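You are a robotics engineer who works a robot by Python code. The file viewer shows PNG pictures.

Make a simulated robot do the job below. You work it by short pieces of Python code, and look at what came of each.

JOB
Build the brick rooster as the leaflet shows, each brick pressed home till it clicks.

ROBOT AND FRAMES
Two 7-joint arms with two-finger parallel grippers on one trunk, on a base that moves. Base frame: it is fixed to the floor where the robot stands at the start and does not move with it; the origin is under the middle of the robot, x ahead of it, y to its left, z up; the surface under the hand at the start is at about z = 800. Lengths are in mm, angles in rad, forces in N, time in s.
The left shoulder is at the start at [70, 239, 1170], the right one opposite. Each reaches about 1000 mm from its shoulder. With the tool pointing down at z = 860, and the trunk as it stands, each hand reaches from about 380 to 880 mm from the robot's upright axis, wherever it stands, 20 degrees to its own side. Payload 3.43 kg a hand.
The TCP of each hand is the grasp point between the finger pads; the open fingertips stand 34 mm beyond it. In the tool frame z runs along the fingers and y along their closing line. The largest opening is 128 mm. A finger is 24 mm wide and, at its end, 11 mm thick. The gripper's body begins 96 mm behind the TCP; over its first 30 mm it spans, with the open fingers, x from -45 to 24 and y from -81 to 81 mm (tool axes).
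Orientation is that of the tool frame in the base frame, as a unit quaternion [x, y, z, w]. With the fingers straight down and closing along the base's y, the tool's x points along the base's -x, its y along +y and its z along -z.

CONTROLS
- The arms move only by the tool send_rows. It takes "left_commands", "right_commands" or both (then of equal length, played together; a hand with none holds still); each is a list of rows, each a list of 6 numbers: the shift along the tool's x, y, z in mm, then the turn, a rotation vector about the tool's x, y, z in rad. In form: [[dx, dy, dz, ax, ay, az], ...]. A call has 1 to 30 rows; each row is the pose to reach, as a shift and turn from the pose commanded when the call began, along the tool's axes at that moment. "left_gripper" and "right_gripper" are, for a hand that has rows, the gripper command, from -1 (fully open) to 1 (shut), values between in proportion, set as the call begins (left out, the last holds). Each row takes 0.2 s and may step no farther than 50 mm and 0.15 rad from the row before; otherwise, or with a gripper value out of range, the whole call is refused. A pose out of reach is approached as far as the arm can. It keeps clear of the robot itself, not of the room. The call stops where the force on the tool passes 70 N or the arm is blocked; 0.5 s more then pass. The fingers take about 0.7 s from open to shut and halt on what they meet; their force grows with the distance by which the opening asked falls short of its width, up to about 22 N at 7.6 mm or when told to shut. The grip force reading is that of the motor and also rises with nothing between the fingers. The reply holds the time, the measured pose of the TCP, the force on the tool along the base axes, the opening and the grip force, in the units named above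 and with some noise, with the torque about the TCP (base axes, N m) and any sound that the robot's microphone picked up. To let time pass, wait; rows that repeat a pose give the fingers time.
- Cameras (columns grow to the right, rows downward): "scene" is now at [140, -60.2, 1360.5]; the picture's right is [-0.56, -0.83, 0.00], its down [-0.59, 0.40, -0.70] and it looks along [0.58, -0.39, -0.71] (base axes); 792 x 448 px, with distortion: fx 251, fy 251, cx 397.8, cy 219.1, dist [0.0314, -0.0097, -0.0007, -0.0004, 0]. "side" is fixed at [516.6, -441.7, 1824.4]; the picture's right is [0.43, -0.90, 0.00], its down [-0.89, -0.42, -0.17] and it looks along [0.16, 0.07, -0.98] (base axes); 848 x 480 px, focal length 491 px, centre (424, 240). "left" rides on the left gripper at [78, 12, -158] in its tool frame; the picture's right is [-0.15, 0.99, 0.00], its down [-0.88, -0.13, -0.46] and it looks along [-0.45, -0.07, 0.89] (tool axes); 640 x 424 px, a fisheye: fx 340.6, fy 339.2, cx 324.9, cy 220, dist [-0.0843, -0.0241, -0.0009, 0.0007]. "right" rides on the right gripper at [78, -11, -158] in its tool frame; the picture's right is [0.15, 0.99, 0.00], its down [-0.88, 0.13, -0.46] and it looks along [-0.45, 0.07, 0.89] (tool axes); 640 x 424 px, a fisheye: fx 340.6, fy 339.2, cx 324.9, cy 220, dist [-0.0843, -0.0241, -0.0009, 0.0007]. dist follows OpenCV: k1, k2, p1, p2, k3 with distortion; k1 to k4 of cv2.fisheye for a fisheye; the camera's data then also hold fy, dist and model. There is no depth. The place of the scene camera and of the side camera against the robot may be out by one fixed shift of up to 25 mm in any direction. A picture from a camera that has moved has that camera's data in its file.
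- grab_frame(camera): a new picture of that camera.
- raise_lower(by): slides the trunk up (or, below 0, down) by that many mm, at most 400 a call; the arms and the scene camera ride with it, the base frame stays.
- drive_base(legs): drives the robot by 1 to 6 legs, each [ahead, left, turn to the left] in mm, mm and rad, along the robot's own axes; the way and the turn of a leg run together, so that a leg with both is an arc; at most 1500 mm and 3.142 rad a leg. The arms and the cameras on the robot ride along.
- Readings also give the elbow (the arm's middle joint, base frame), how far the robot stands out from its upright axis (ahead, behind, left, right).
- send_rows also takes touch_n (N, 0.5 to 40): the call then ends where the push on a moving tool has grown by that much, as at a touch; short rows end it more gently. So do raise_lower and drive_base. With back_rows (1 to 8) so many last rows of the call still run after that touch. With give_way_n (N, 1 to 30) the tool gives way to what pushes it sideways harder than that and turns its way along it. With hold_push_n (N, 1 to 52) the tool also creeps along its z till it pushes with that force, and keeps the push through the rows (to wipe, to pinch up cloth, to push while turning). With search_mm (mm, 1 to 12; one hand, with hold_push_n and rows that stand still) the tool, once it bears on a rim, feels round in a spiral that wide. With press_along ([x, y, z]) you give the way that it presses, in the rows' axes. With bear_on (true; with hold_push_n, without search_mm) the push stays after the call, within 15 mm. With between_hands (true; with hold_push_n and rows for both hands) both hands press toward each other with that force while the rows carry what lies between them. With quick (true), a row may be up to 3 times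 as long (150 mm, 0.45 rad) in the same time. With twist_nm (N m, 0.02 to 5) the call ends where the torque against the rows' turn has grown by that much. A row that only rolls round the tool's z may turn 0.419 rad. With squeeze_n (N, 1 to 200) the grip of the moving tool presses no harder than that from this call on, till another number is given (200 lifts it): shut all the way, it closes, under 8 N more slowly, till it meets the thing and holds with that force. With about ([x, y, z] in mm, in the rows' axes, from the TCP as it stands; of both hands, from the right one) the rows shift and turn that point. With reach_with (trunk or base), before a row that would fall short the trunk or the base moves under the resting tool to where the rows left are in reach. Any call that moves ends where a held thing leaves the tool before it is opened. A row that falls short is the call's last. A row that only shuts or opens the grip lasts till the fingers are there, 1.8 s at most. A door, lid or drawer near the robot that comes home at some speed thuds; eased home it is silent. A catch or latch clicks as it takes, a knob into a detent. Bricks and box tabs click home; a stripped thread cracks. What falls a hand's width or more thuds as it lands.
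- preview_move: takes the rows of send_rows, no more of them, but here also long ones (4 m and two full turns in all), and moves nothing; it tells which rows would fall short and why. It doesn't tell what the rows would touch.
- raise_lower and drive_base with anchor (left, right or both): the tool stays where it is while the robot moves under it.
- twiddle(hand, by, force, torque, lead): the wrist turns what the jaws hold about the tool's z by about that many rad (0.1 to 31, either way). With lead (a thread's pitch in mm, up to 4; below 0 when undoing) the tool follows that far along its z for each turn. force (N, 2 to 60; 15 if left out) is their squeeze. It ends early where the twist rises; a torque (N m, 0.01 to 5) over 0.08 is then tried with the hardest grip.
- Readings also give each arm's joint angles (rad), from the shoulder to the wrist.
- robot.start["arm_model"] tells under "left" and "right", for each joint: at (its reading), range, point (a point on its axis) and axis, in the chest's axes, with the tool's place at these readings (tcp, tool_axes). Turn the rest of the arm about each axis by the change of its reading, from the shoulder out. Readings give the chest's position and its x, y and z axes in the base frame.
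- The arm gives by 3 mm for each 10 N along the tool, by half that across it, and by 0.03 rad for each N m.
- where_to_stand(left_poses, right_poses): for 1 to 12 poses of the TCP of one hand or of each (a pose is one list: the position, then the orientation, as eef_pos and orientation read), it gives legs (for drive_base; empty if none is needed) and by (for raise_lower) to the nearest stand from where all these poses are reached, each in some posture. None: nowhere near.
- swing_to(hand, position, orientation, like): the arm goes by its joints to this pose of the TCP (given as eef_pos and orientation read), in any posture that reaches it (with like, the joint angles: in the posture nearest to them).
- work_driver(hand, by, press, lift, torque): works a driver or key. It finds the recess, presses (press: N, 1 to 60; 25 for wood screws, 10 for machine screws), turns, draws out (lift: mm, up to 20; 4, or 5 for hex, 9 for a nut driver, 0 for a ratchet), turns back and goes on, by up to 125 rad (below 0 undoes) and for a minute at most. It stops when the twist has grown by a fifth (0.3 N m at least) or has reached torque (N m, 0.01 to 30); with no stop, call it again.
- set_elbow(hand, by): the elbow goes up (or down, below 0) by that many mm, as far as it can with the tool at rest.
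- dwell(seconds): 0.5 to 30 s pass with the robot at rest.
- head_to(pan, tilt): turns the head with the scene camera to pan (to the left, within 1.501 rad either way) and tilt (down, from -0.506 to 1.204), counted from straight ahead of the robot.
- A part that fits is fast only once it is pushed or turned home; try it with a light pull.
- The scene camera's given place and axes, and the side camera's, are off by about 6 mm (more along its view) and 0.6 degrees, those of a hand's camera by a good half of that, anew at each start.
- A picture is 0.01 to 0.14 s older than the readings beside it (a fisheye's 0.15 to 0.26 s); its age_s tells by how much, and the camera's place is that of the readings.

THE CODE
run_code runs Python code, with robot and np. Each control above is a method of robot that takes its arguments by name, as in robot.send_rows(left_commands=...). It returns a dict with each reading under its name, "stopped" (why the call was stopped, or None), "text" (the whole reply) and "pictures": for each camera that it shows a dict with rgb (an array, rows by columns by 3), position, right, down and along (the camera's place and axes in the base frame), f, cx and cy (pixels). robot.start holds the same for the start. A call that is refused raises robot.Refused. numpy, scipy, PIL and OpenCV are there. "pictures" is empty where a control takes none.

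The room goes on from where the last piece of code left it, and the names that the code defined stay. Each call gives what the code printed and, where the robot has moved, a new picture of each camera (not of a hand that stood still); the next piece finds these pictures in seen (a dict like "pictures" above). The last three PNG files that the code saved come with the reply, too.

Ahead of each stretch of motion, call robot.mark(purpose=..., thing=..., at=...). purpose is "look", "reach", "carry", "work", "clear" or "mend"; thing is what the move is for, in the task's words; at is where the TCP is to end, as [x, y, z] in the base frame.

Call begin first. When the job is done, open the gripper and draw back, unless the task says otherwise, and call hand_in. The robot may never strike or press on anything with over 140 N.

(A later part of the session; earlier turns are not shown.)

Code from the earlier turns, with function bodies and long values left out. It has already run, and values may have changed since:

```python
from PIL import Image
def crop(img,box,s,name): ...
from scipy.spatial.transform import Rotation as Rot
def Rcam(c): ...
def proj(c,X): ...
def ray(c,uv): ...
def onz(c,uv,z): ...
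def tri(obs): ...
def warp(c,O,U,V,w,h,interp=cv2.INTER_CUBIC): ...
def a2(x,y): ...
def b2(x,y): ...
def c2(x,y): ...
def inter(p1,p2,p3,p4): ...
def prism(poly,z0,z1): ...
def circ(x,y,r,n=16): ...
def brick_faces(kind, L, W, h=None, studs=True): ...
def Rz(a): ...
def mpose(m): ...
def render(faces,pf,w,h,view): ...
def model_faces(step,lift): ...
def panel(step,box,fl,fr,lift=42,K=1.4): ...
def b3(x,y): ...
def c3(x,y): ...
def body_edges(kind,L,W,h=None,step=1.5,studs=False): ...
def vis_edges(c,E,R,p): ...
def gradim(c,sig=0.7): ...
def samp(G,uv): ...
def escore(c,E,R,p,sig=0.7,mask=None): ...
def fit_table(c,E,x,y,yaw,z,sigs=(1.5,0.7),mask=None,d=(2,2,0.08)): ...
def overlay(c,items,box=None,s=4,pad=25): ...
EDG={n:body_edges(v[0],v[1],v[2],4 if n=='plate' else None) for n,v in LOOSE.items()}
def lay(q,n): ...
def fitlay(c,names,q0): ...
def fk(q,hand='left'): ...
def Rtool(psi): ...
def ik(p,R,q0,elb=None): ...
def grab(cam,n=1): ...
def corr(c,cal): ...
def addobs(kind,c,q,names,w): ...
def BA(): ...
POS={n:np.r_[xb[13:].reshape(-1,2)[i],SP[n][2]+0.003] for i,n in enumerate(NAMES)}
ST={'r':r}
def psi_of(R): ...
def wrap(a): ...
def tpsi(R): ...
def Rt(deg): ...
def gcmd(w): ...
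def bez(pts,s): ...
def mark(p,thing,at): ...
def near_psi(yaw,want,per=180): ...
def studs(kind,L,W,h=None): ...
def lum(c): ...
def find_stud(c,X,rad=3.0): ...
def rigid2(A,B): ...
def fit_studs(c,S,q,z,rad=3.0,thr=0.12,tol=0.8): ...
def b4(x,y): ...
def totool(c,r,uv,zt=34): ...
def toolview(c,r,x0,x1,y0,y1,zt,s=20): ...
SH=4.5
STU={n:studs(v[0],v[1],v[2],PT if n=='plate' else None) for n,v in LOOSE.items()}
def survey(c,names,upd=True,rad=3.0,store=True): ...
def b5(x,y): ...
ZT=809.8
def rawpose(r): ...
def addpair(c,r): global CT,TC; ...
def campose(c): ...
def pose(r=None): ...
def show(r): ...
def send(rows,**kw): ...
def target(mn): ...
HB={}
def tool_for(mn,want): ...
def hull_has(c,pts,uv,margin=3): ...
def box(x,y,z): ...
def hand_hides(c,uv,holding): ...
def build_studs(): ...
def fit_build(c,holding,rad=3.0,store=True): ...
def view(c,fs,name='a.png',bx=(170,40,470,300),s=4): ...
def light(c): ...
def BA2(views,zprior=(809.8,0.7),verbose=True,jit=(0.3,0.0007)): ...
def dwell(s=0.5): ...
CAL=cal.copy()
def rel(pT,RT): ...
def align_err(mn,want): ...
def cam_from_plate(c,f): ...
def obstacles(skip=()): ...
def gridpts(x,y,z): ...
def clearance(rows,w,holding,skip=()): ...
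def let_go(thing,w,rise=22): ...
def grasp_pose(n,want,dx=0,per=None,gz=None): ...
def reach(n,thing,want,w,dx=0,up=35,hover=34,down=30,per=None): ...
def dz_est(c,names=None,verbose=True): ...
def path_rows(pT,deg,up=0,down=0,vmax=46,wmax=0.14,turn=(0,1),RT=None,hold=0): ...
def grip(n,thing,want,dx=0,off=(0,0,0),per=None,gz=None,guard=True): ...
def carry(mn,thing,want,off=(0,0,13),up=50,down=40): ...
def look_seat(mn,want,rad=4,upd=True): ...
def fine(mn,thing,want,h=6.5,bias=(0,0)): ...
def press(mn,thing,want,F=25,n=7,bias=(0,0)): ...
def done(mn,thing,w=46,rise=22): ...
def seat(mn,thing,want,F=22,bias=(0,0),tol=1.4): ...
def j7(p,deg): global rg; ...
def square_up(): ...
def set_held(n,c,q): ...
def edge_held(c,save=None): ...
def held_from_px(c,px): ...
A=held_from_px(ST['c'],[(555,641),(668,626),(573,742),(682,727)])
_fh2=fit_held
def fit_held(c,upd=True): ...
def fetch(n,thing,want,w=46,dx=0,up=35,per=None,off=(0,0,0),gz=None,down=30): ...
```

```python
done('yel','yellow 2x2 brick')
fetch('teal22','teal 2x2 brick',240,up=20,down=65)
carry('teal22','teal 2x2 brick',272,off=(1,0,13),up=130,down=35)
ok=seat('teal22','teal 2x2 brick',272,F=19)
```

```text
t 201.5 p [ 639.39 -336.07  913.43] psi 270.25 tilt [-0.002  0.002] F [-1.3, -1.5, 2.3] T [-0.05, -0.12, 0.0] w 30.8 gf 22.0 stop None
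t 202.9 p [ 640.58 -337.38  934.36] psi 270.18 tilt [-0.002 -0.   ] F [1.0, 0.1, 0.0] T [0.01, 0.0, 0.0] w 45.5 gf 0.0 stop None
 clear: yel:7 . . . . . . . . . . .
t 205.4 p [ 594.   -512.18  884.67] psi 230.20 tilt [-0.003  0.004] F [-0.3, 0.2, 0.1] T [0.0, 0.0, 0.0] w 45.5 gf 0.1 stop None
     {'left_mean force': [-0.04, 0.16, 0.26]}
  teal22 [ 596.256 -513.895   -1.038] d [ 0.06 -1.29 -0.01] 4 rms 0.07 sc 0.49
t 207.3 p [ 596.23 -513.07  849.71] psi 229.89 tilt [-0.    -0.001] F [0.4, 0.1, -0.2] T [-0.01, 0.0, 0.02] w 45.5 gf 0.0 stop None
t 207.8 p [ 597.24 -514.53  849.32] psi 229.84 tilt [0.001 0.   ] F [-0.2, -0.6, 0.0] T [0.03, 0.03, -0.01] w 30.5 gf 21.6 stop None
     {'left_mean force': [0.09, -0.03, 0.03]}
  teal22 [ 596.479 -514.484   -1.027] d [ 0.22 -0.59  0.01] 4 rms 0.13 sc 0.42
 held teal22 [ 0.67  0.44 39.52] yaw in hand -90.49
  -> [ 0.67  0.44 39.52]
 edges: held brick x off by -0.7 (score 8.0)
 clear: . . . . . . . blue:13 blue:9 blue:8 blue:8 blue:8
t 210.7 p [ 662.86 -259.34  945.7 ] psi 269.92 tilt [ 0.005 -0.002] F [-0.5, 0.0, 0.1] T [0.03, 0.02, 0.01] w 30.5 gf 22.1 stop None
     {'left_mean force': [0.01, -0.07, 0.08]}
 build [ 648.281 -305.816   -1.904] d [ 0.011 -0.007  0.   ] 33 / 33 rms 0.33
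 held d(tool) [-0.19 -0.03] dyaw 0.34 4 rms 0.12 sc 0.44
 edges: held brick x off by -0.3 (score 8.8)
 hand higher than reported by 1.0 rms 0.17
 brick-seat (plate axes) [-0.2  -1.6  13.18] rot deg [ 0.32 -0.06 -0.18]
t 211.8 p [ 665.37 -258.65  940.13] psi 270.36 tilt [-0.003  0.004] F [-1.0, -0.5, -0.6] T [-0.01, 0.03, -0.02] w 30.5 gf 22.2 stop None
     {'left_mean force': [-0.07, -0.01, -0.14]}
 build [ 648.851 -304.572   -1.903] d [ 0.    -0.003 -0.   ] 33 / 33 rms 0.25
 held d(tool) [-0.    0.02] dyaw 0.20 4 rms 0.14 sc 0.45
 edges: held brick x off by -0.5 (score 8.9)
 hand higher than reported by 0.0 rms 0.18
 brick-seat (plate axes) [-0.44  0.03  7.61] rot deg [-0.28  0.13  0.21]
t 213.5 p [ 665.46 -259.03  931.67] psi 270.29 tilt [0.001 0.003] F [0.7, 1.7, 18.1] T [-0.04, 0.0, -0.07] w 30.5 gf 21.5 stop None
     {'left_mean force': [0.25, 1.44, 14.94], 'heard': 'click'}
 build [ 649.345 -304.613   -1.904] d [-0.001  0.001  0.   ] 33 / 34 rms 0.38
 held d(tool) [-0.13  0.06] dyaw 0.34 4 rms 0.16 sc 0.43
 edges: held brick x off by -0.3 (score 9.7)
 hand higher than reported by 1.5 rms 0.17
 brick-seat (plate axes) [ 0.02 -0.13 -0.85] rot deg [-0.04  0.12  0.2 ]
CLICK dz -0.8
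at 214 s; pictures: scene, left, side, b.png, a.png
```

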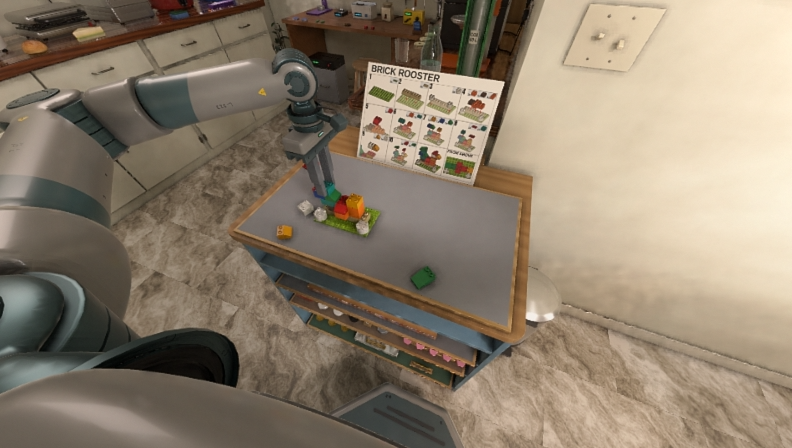

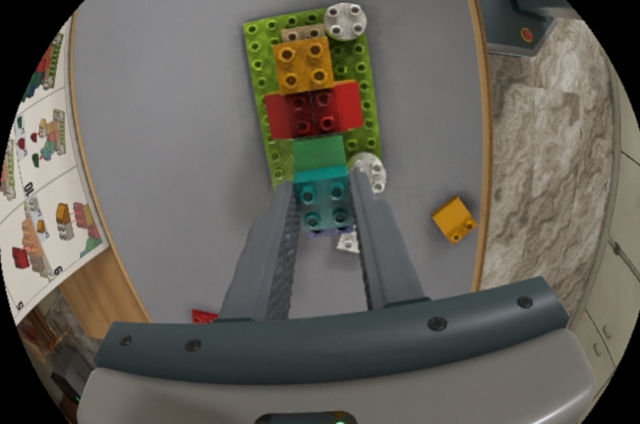

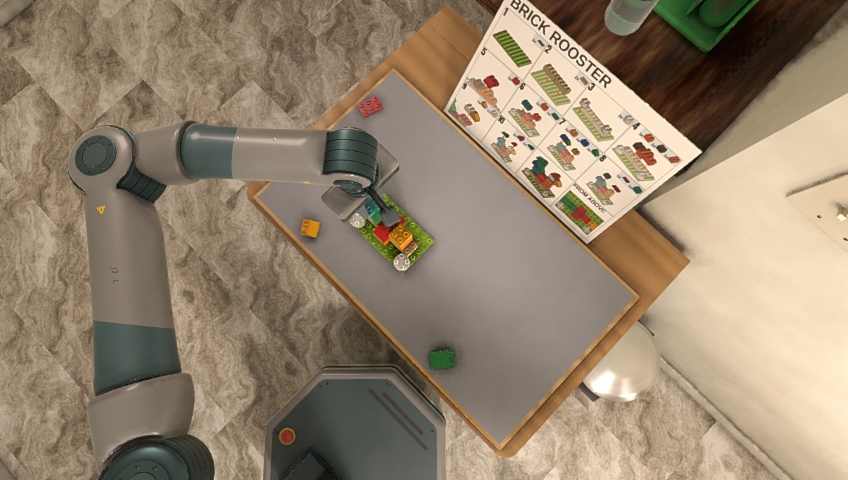

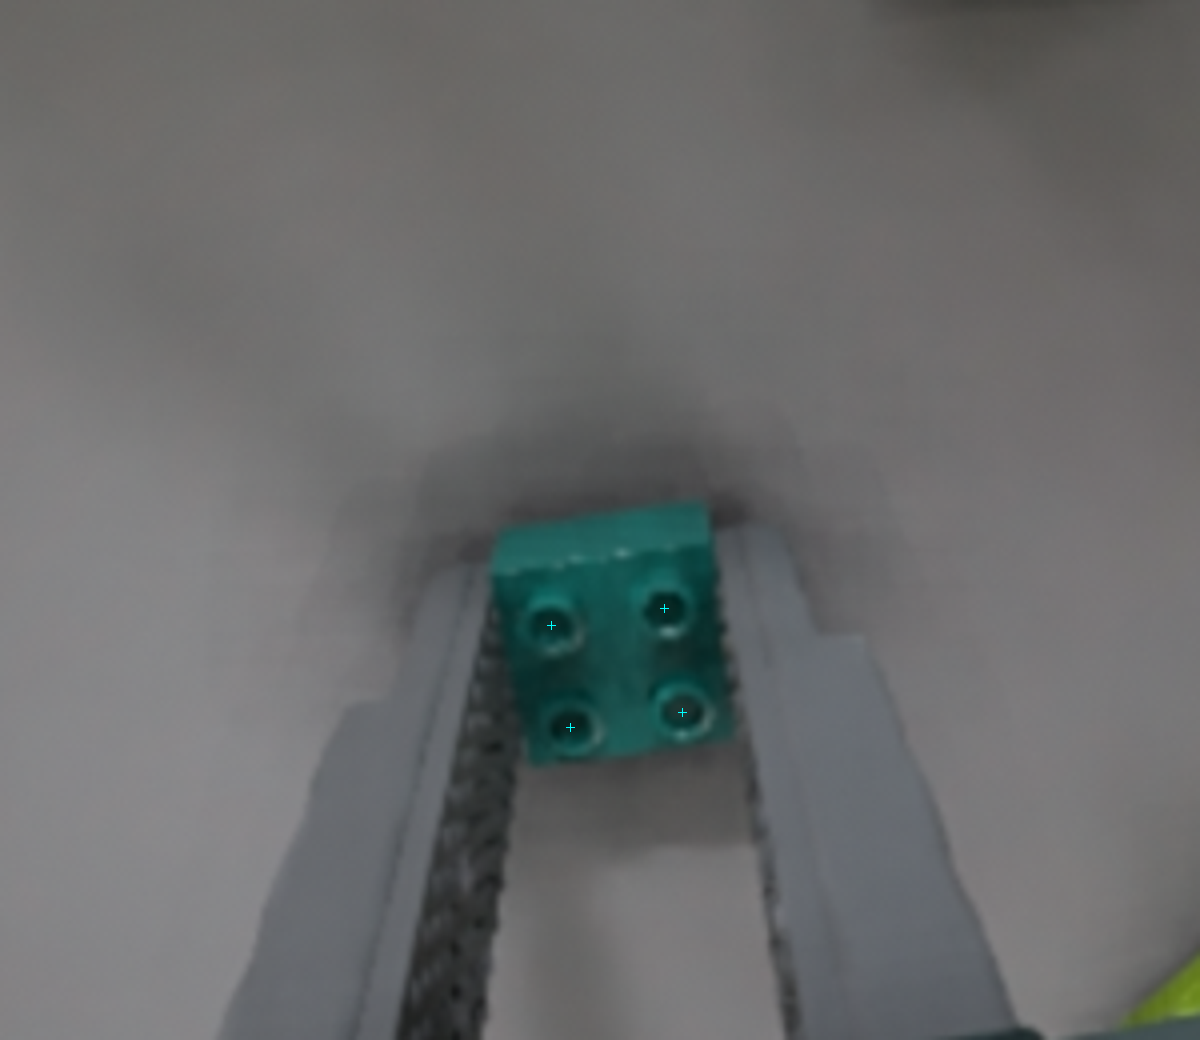

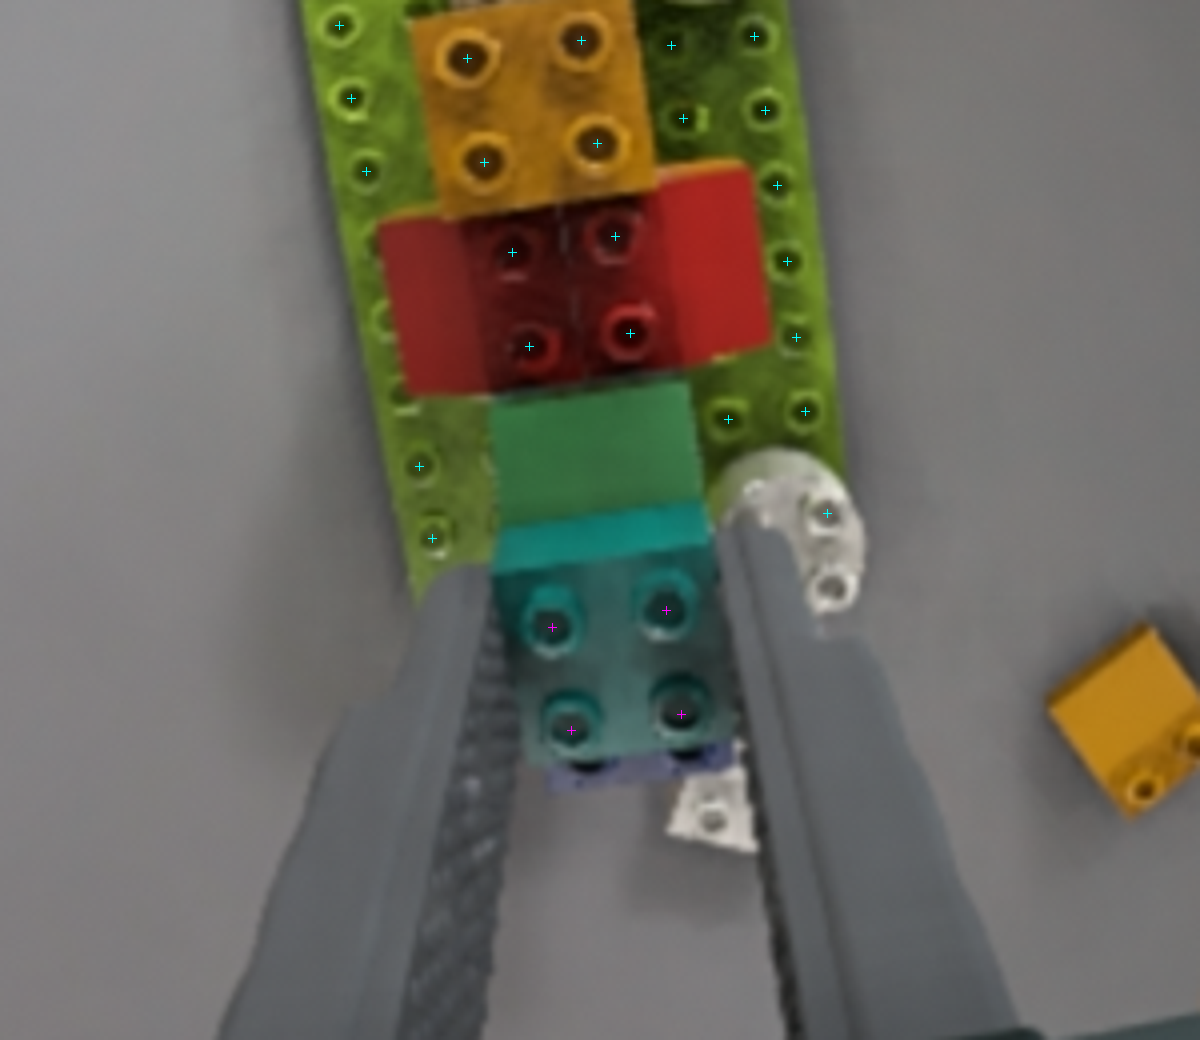

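```python
done('teal22','teal 2x2 brick')
o=reach('rplate','red 2x3 plate',342,44,dx=-8,up=15,hover=20,down=85)
c=corr(ST['c'],CAL); f=o['rplate']
for h in (5.4,6.4,8,9.6):
    E=body_edges('p',3,2,h); B=onz(c,f['uv'],ZT+h+SH); q,res=rigid2(STU['rplate'][f['idx'],:2],B[:,:2]); print(h,q,round(escore(c,E,Rz(q[2]),np.r_[q[:2],ZT]),2))
Image.fromarray(overlay(c,[(EDG['rplate'],Rz(POS['rplate'][2]),np.r_[POS['rplate'][:2],ZT])],s=8,pad=25)).save('b.png')
```

```text
t 214.1 p [ 665.18 -260.31  932.87] psi 270.36 tilt [-0.002  0.003] F [-0.8, -0.8, 4.1] T [-0.01, -0.13, -0.03] w 30.5 gf 22.4 stop None
t 215.1 p [ 664.29 -259.8   951.62] psi 270.29 tilt [-0.001  0.004] F [0.1, -0.5, 0.1] T [-0.01, -0.02, 0.01] w 45.7 gf 0.1 stop None
 clear: teal22:6 teal22:9 teal22:11 teal22:11 . . . . . . . . . . . .
t 218.3 p [ 872.02 -139.26  871.01] psi 342.44 tilt [-0.004 -0.001] F [0.5, 0.0, -1.6] T [0.0, 0.04, 0.0] w 43.7 gf 0.1 stop None
     {'left_mean force': [-0.34, 0.11, -0.11]}
  rplate [ 878.972 -144.539   -0.647] d [ 0.85 -0.58 -0.01] 6 rms 0.1 sc 0.5
5.4 [ 878.73  -144.285   -0.647] 12.93
6.4 [ 878.972 -144.539   -0.647] 12.38
8 [ 879.361 -144.944   -0.647] 11.3
9.6 [ 879.749 -145.35    -0.647] 10.33
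at 218 s; pictures: scene, left, side, a.png, b.png
```

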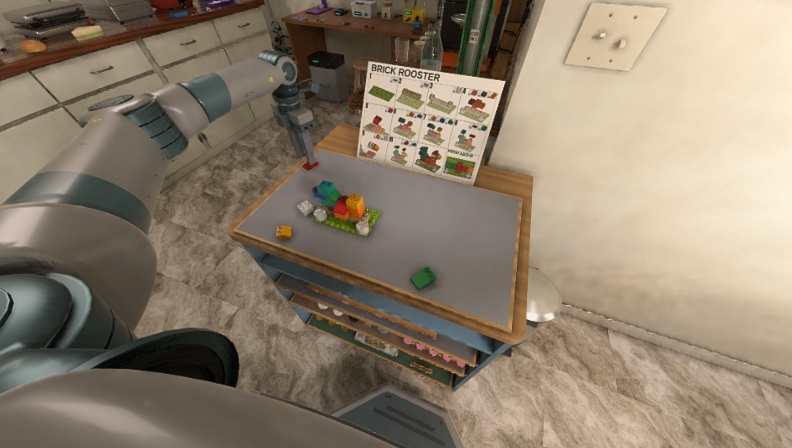

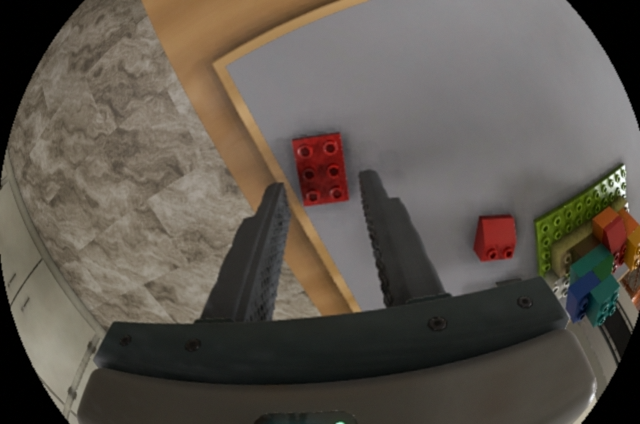

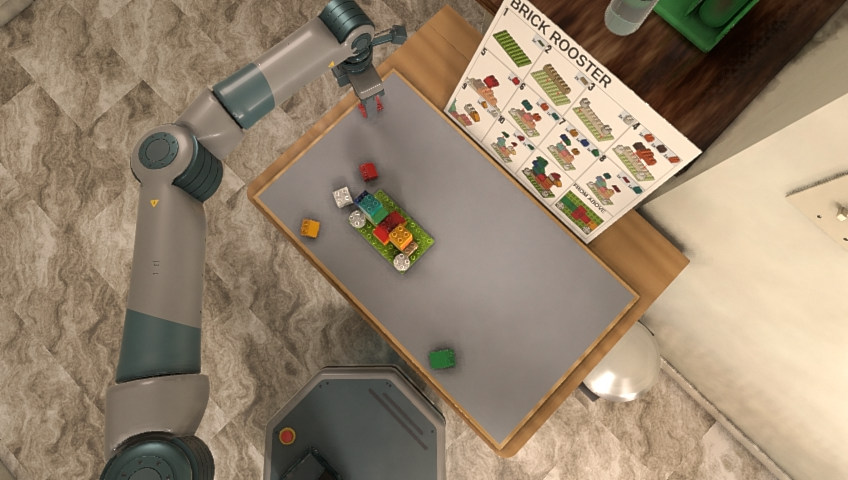

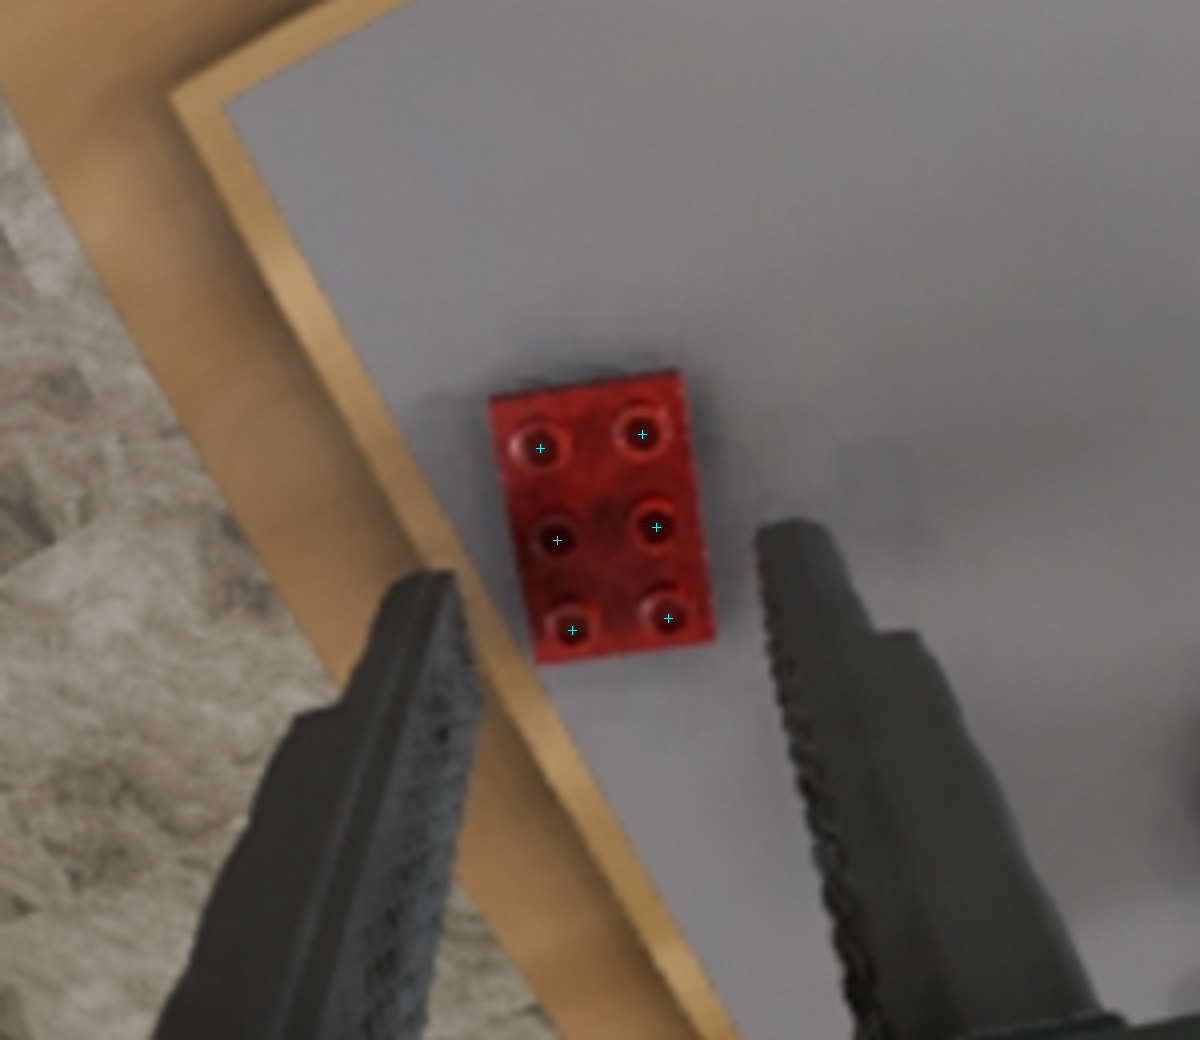

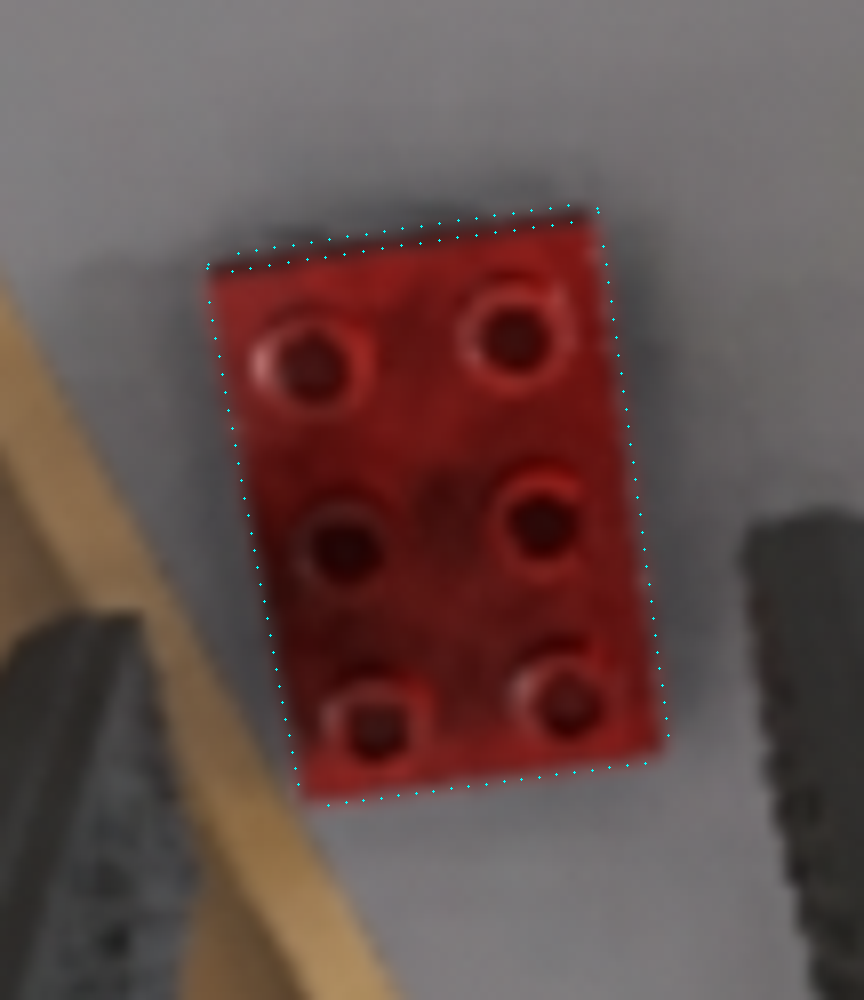

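```python
pT,ps=grasp_pose('rplate',342,-8,gz=0); mark('reach','red 2x3 plate',pT+[0,0,1])
d=rel(pT,Rt(ps)); D=d[2]; print(d)
zs=[5,10,15,D-8,D-5,D-3,D-1.5,D,D+1.5,D+3,D+4,D+4]
rows=[np.r_[d[:2]*min(1,z/12),z,d[3:]*min(1,z/12)] for z in zs]; rows.append(rows[-1]-[0,0,1.3,0,0,0])
r=send(rows,touch_n=3,back_rows=1); print(r['text'][-600:]); print(pose()[0]-pT)
```

```text
[ 0.797 -0.067 27.204  0.004  0.002  0.005]
t 221.7 p [ 872.21 -139.93  844.74] psi 341.89 tilt [ 0.001 -0.001] F [1.2, 0.3, 0.4] T [-0.01, 0.02, -0.05] w 43.7 gf 0.1 stop None
     {'a touch in row 11; it went on from row 13': ''}
0.01, -0.01]
right_grip_width: 128.1
right_gripper_force: 0.1
right_joint angles: [0.08, 1.916, 0.056, 2.236, -1.213, 1.466, -2.501]
right_elbow: [-82.1, -1073.1, 1321.1]
left joints allow a turn about the tool's z of: [2.793, -3.142]
a touch in row 11; it went on from row 13
trunk travel left (down, up): [-650.0, 290.0]
robot x, y, heading: [47.6, -440.0, -0.34]
stands out: [777.0, 299.0, 641.0, 728.0]
chest position: [48.9, -438.5, 1169.3]
chest axes: [[0.9438, -0.3305, -0.0031], [0.3305, 0.9438, 0.0], [0.0029, -0.001, 1.0]]
head pan, tilt: [0.351, 0.848]
stops so far: 1, the hardest at 85 N
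[-0.374 -0.211  0.94 ]
at 222 s; pictures: scene, left, side
```

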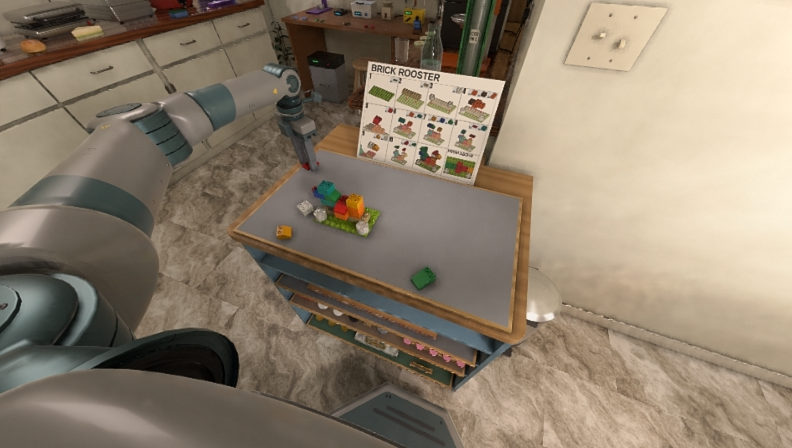

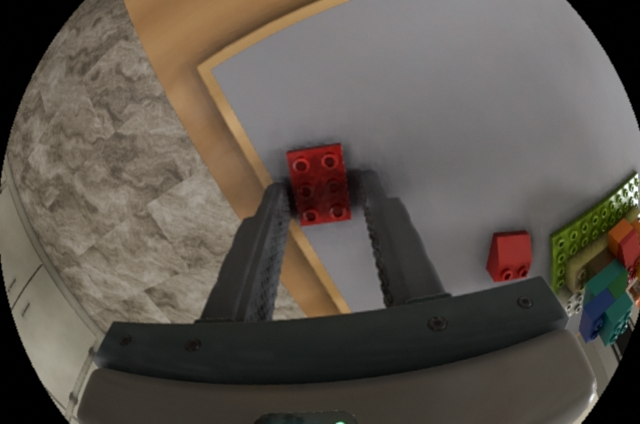

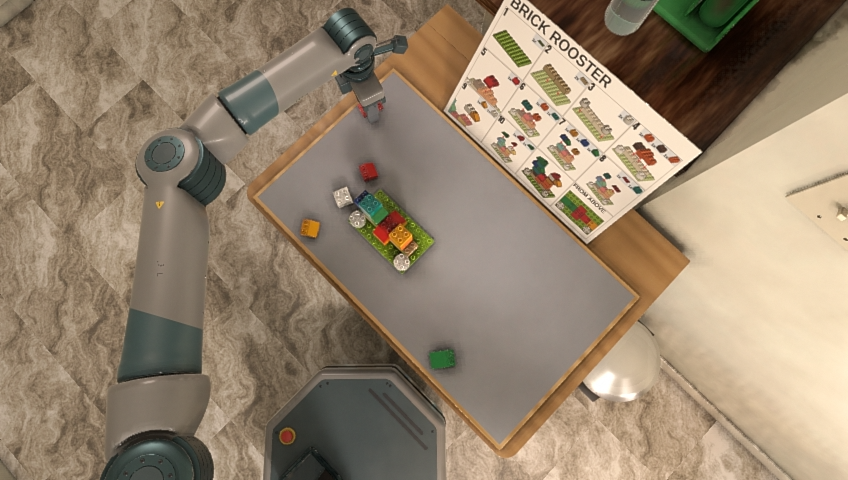

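```python
r=send([[0]*6],left_gripper=1.0); c=grab('left',3); ST['c']=c
o=survey(c,['rplate'],rad=5,store=False); set_held('rplate',c,POS['rplate']); view(c,[o['rplate']],'b.png'); edge_held(c)
assert 28<r['left_grip_width']<32.5
carry('rplate','red 2x3 plate',272,off=(0,0,13),up=130,down=45)
edge_held(ST['c'],'c.png')
```

```text
t 222.2 p [ 872.95 -139.51  844.79] psi 341.96 tilt [ 0.002 -0.001] F [-0.8, 0.8, -0.5] T [0.03, -0.01, -0.02] w 30.9 gf 21.7 stop None
     {'left_mean force': [0.21, -0.08, 0.35]}
  rplate [ 878.313 -144.092   -0.647] d [-0.66  0.45 -0.  ] 5 rms 0.17 sc 0.4
 held rplate [ 6.97  0.41 35.01] yaw in hand -0.18
  -> [ 6.97  0.41 35.01]
 edges: held brick x off by 0.1 (score 12.3)
 clear: . . . . . . . . . . yel:13 yel:9 yel:8 yel:8 yel:8
t 225.7 p [ 639.98 -338.15  940.94] psi 270.33 tilt [-0.002  0.003] F [0.5, 0.5, 0.6] T [0.0, 0.0, -0.01] w 30.9 gf 21.7 stop None
     {'left_mean force': [0.23, 0.33, -0.31]}
 build [ 650.677 -305.868   -1.902] d [ 0.058  0.028 -0.001] 18 / 18 rms 0.15
 held d(tool) [0.16 0.11] dyaw -0.24 6 rms 0.18 sc 0.46
 edges: held brick x off by 0.0 (score 8.8)
 hand higher than reported by 0.0 rms 0.10
 brick-seat (plate axes) [ 1.04 -0.2  12.91] rot deg [-0.16  0.27  0.12]
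 edges: held brick x off by -0.2 (score 8.8)
at 226 s; pictures: scene, left, side, b.png, a.png, c.png
```

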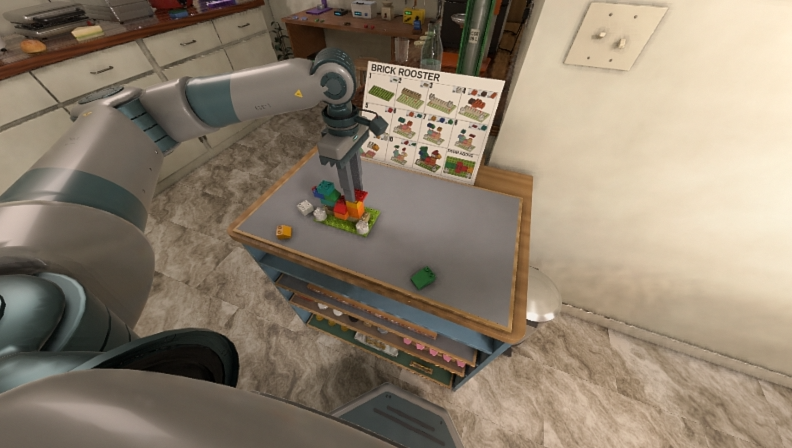

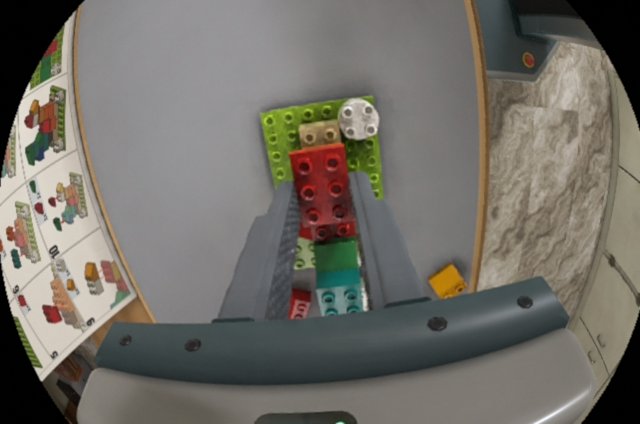

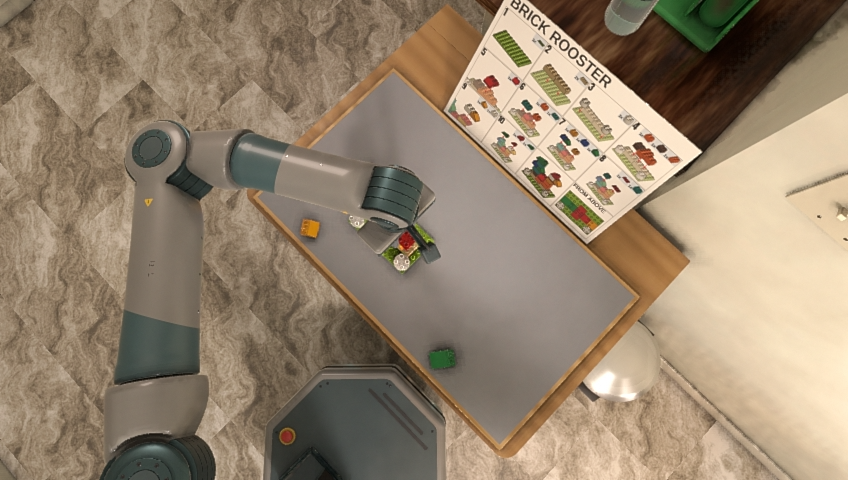

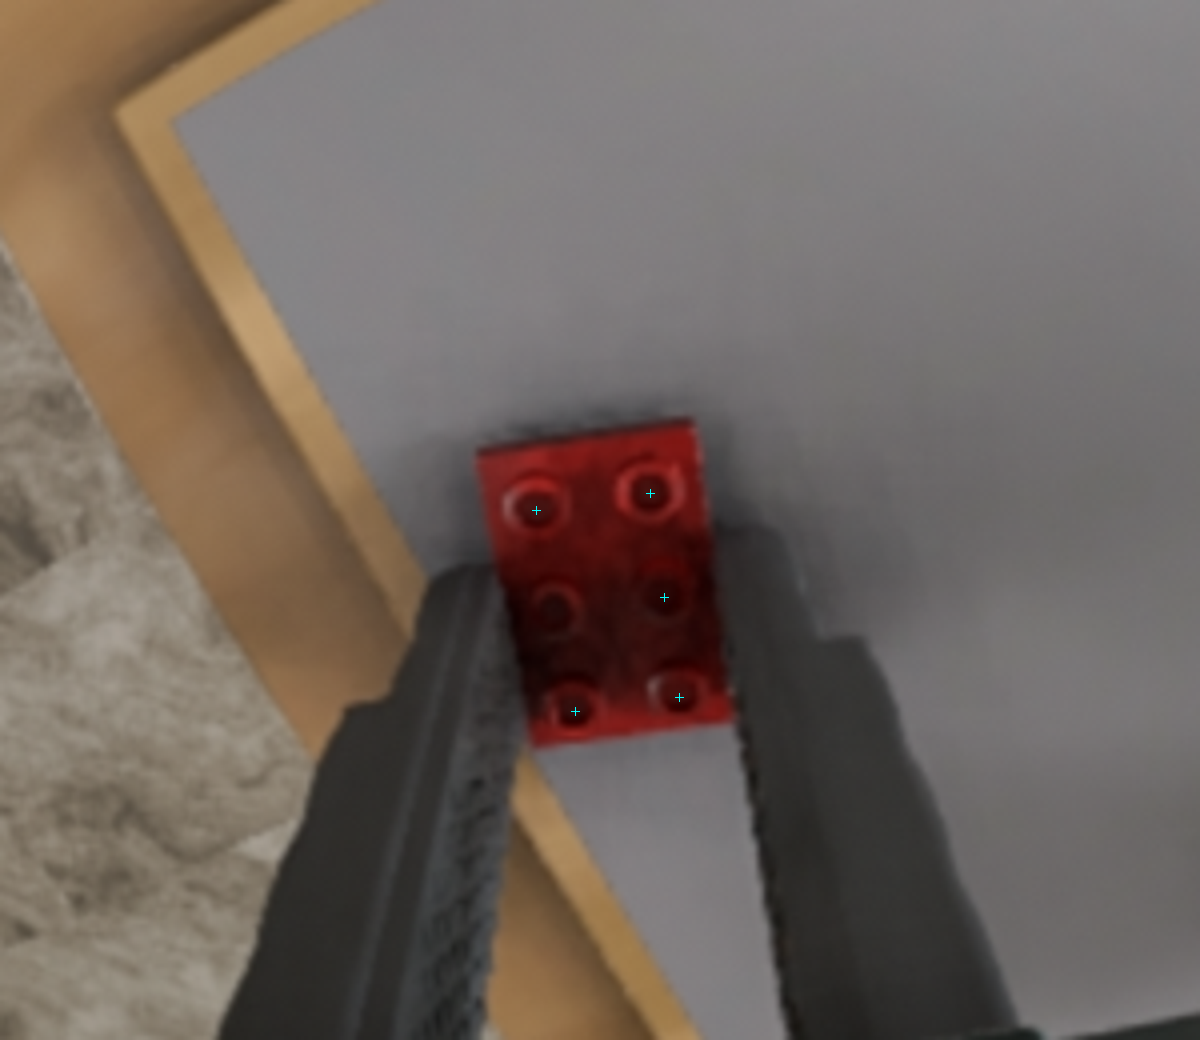

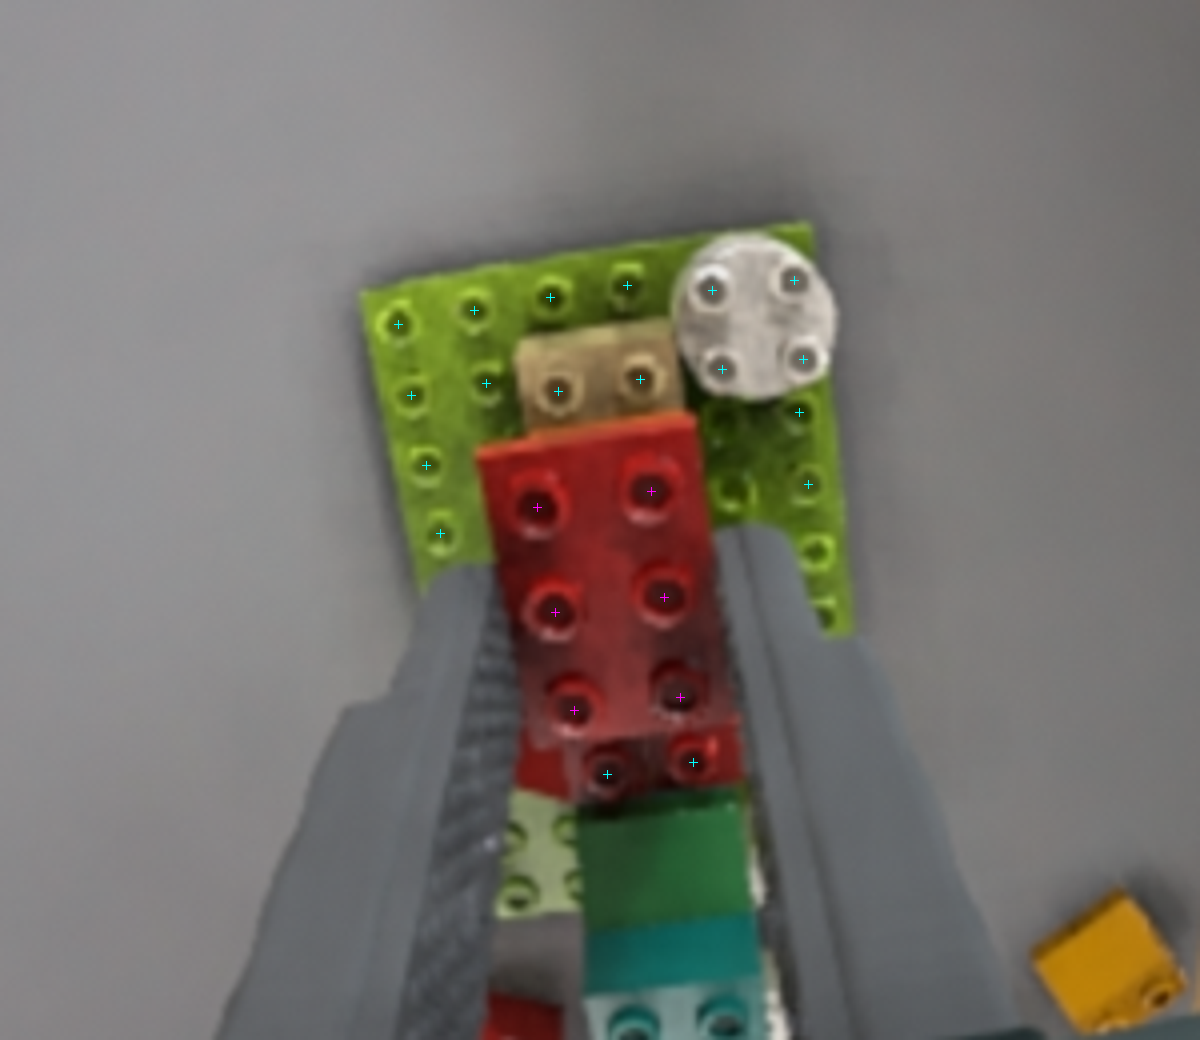

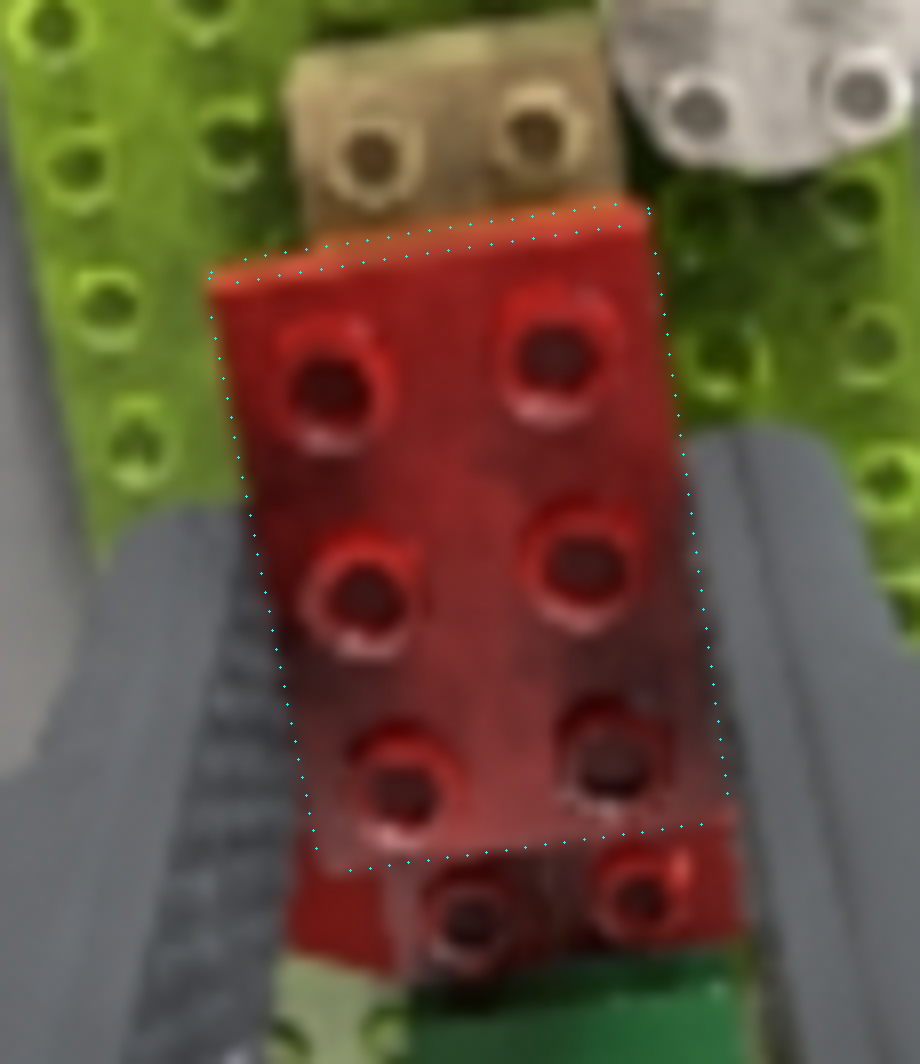

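```python
ok=seat('rplate','red 2x3 plate',272,F=19)
```

```text
t 226.8 p [ 639.08 -335.92  934.29] psi 270.23 tilt [-0.002 -0.008] F [0.6, 0.3, -0.1] T [-0.04, -0.05, -0.01] w 30.9 gf 21.5 stop None
     {'left_mean force': [0.17, 0.0, -0.24]}
 build [ 647.858 -305.479   -1.904] d [-0.042  0.001  0.001] 20 / 21 rms 0.22
 held d(tool) [-0. -0.] dyaw -0.23 6 rms 0.15 sc 0.46
 edges: held brick x off by -0.1 (score 9.0)
 hand higher than reported by 0.0 rms 0.16
 brick-seat (plate axes) [-0.97  1.19  6.33] rot deg [ 0.04 -0.31  0.12]
Traceback (most recent call last):
  File "code59", line 2, in <module>
    ok=seat('rplate','red 2x3 plate',272,F=19)
  File "code32", line 4, in seat
    assert np.hypot(*(e[:2]-bias))<tol and abs(e2[2])<0.02 and e[2]>3.5,'not aligned'
           ^^^^^^^^^^^^^^^^^^^^^^^^^^^^^^^^^^^^^^^^^^^^^^^^^^^^^^^^^^^^
AssertionError: not aligned
at 227 s; pictures: scene, left, side, a.png
```

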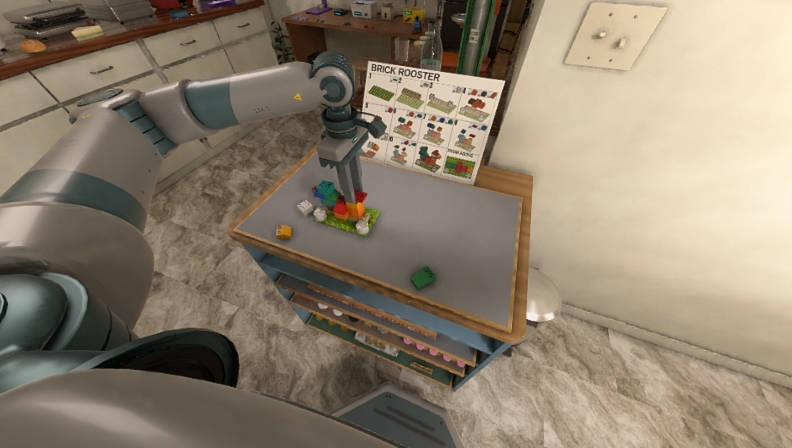

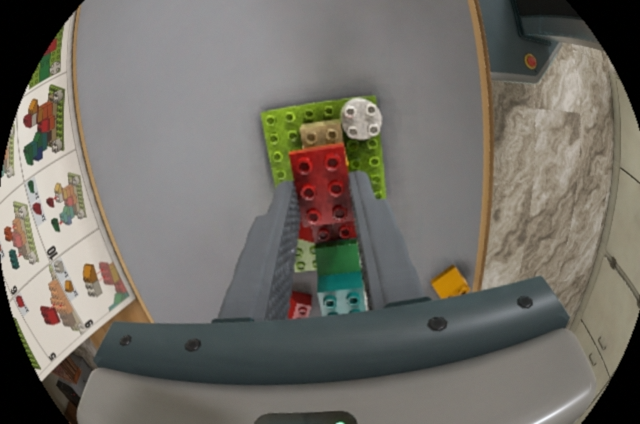

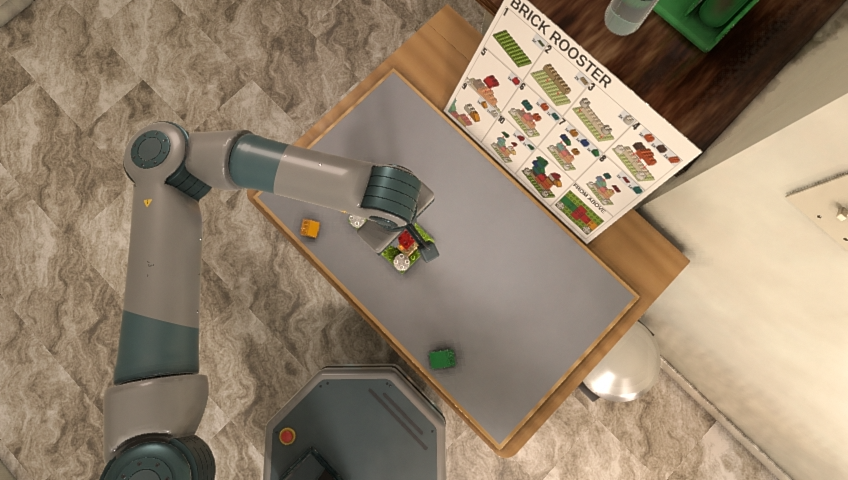

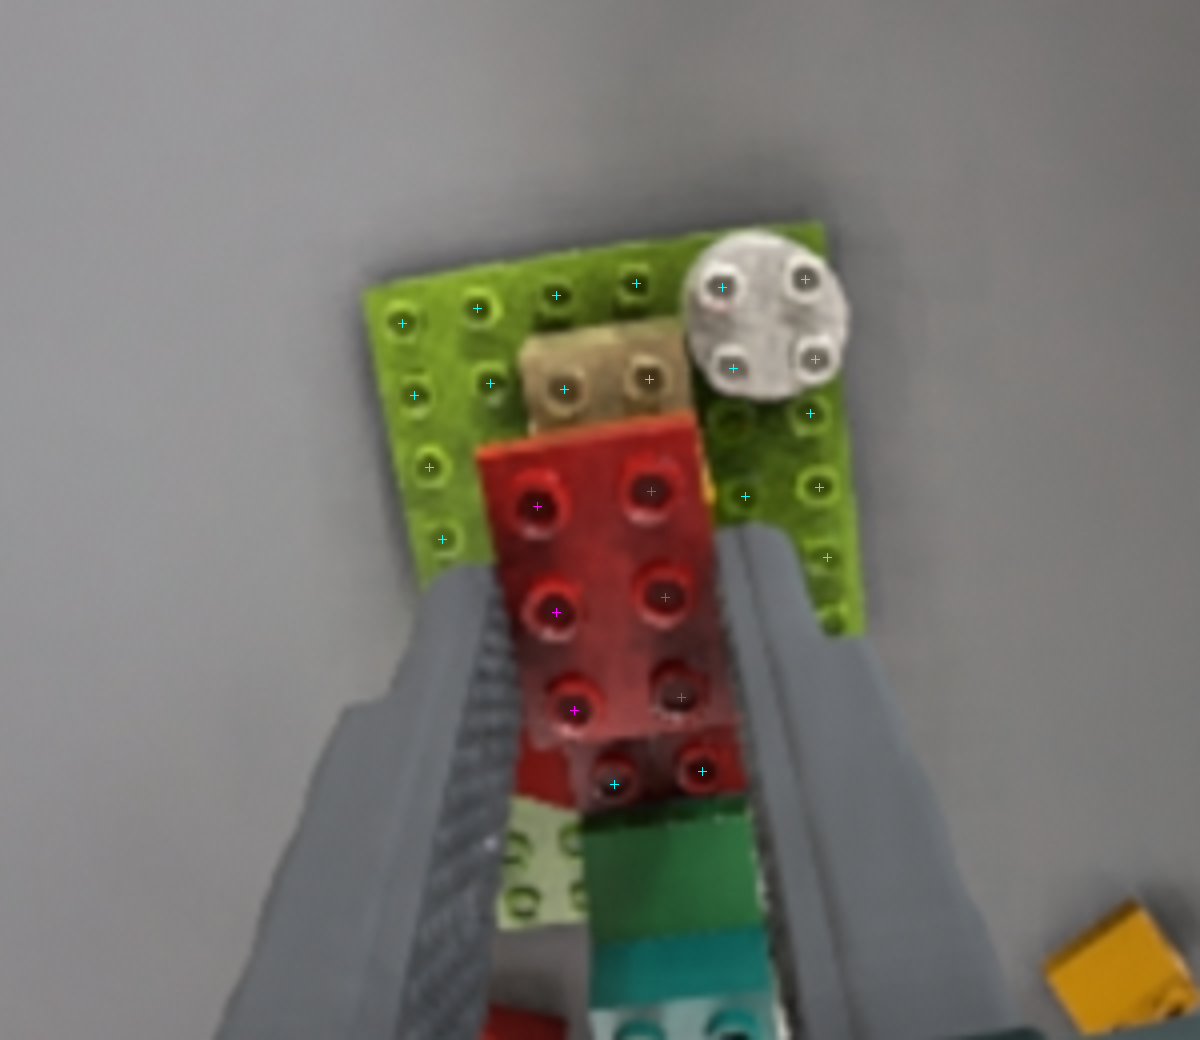

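```python
def fine(mn,thing,want,h=6.5,bias=(0,0)):
    pT,ps,RT=tool_for(mn,want); mark('carry',thing,pT)
    p,R=pose(); e=Rot.from_matrix(R.T@RT).as_rotvec()
    if np.hypot(e[0],e[1])<0.009: e[:2]=0
    if abs(e[2])<0.004: e[2]=0
    R2=R@Rot.from_rotvec(e).as_matrix()
    d=rel(target(mn)[0]-R2@HB['p']+Rz(POS['plate'][2])@[bias[0],bias[1],h],R2)
    send([d*[.7,.7,.55,.7,.7,.7],d*0.97,d,d,d] if np.linalg.norm(d[:3])>3 else [d,d,d,d])
    return look_seat(mn,want)
ok=seat('rplate','red 2x3 plate',272,F=19)
```

```text
t 227.7 p [ 637.11 -337.07  935.46] psi 270.34 tilt [-0.003 -0.007] F [1.2, -0.2, -0.2] T [-0.01, 0.01, 0.0] w 30.9 gf 22.0 stop None
     {'left_mean force': [-0.18, 0.03, 0.26]}
 build [ 647.756 -305.811   -1.902] d [ 0.005 -0.004  0.   ] 16 / 16 rms 0.24
 held d(tool) [0.01 0.01] dyaw -0.18 6 rms 0.17 sc 0.45
 edges: held brick x off by -0.3 (score 9.6)
 hand higher than reported by -0.5 rms 0.15
 brick-seat (plate axes) [ 0.42 -0.46  7.51] rot deg [-0.06 -0.32  0.09]
t 229.4 p [ 638.56 -336.61  928.11] psi 270.15 tilt [ 0.001 -0.005] F [-2.6, 1.0, 18.7] T [0.12, 0.05, -0.05] w 30.9 gf 22.3 stop None
     {'left_mean force': [-0.73, 0.68, 14.0], 'heard': 'click'}
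 build [ 649.143 -305.462   -1.904] d [ 0.022 -0.008 -0.   ] 14 / 16 rms 0.28
 held d(tool) [-0.1  -0.03] dyaw -0.34 6 rms 0.22 sc 0.46
 edges: held brick x off by -0.3 (score 8.7)
 hand higher than reported by -1.0 rms 0.16
 brick-seat (plate axes) [ 0.19 -0.23  0.14] rot deg [ 0.12 -0.15  0.08]
CLICK dz 0.1
at 229 s; pictures: scene, left, side, a.png
```

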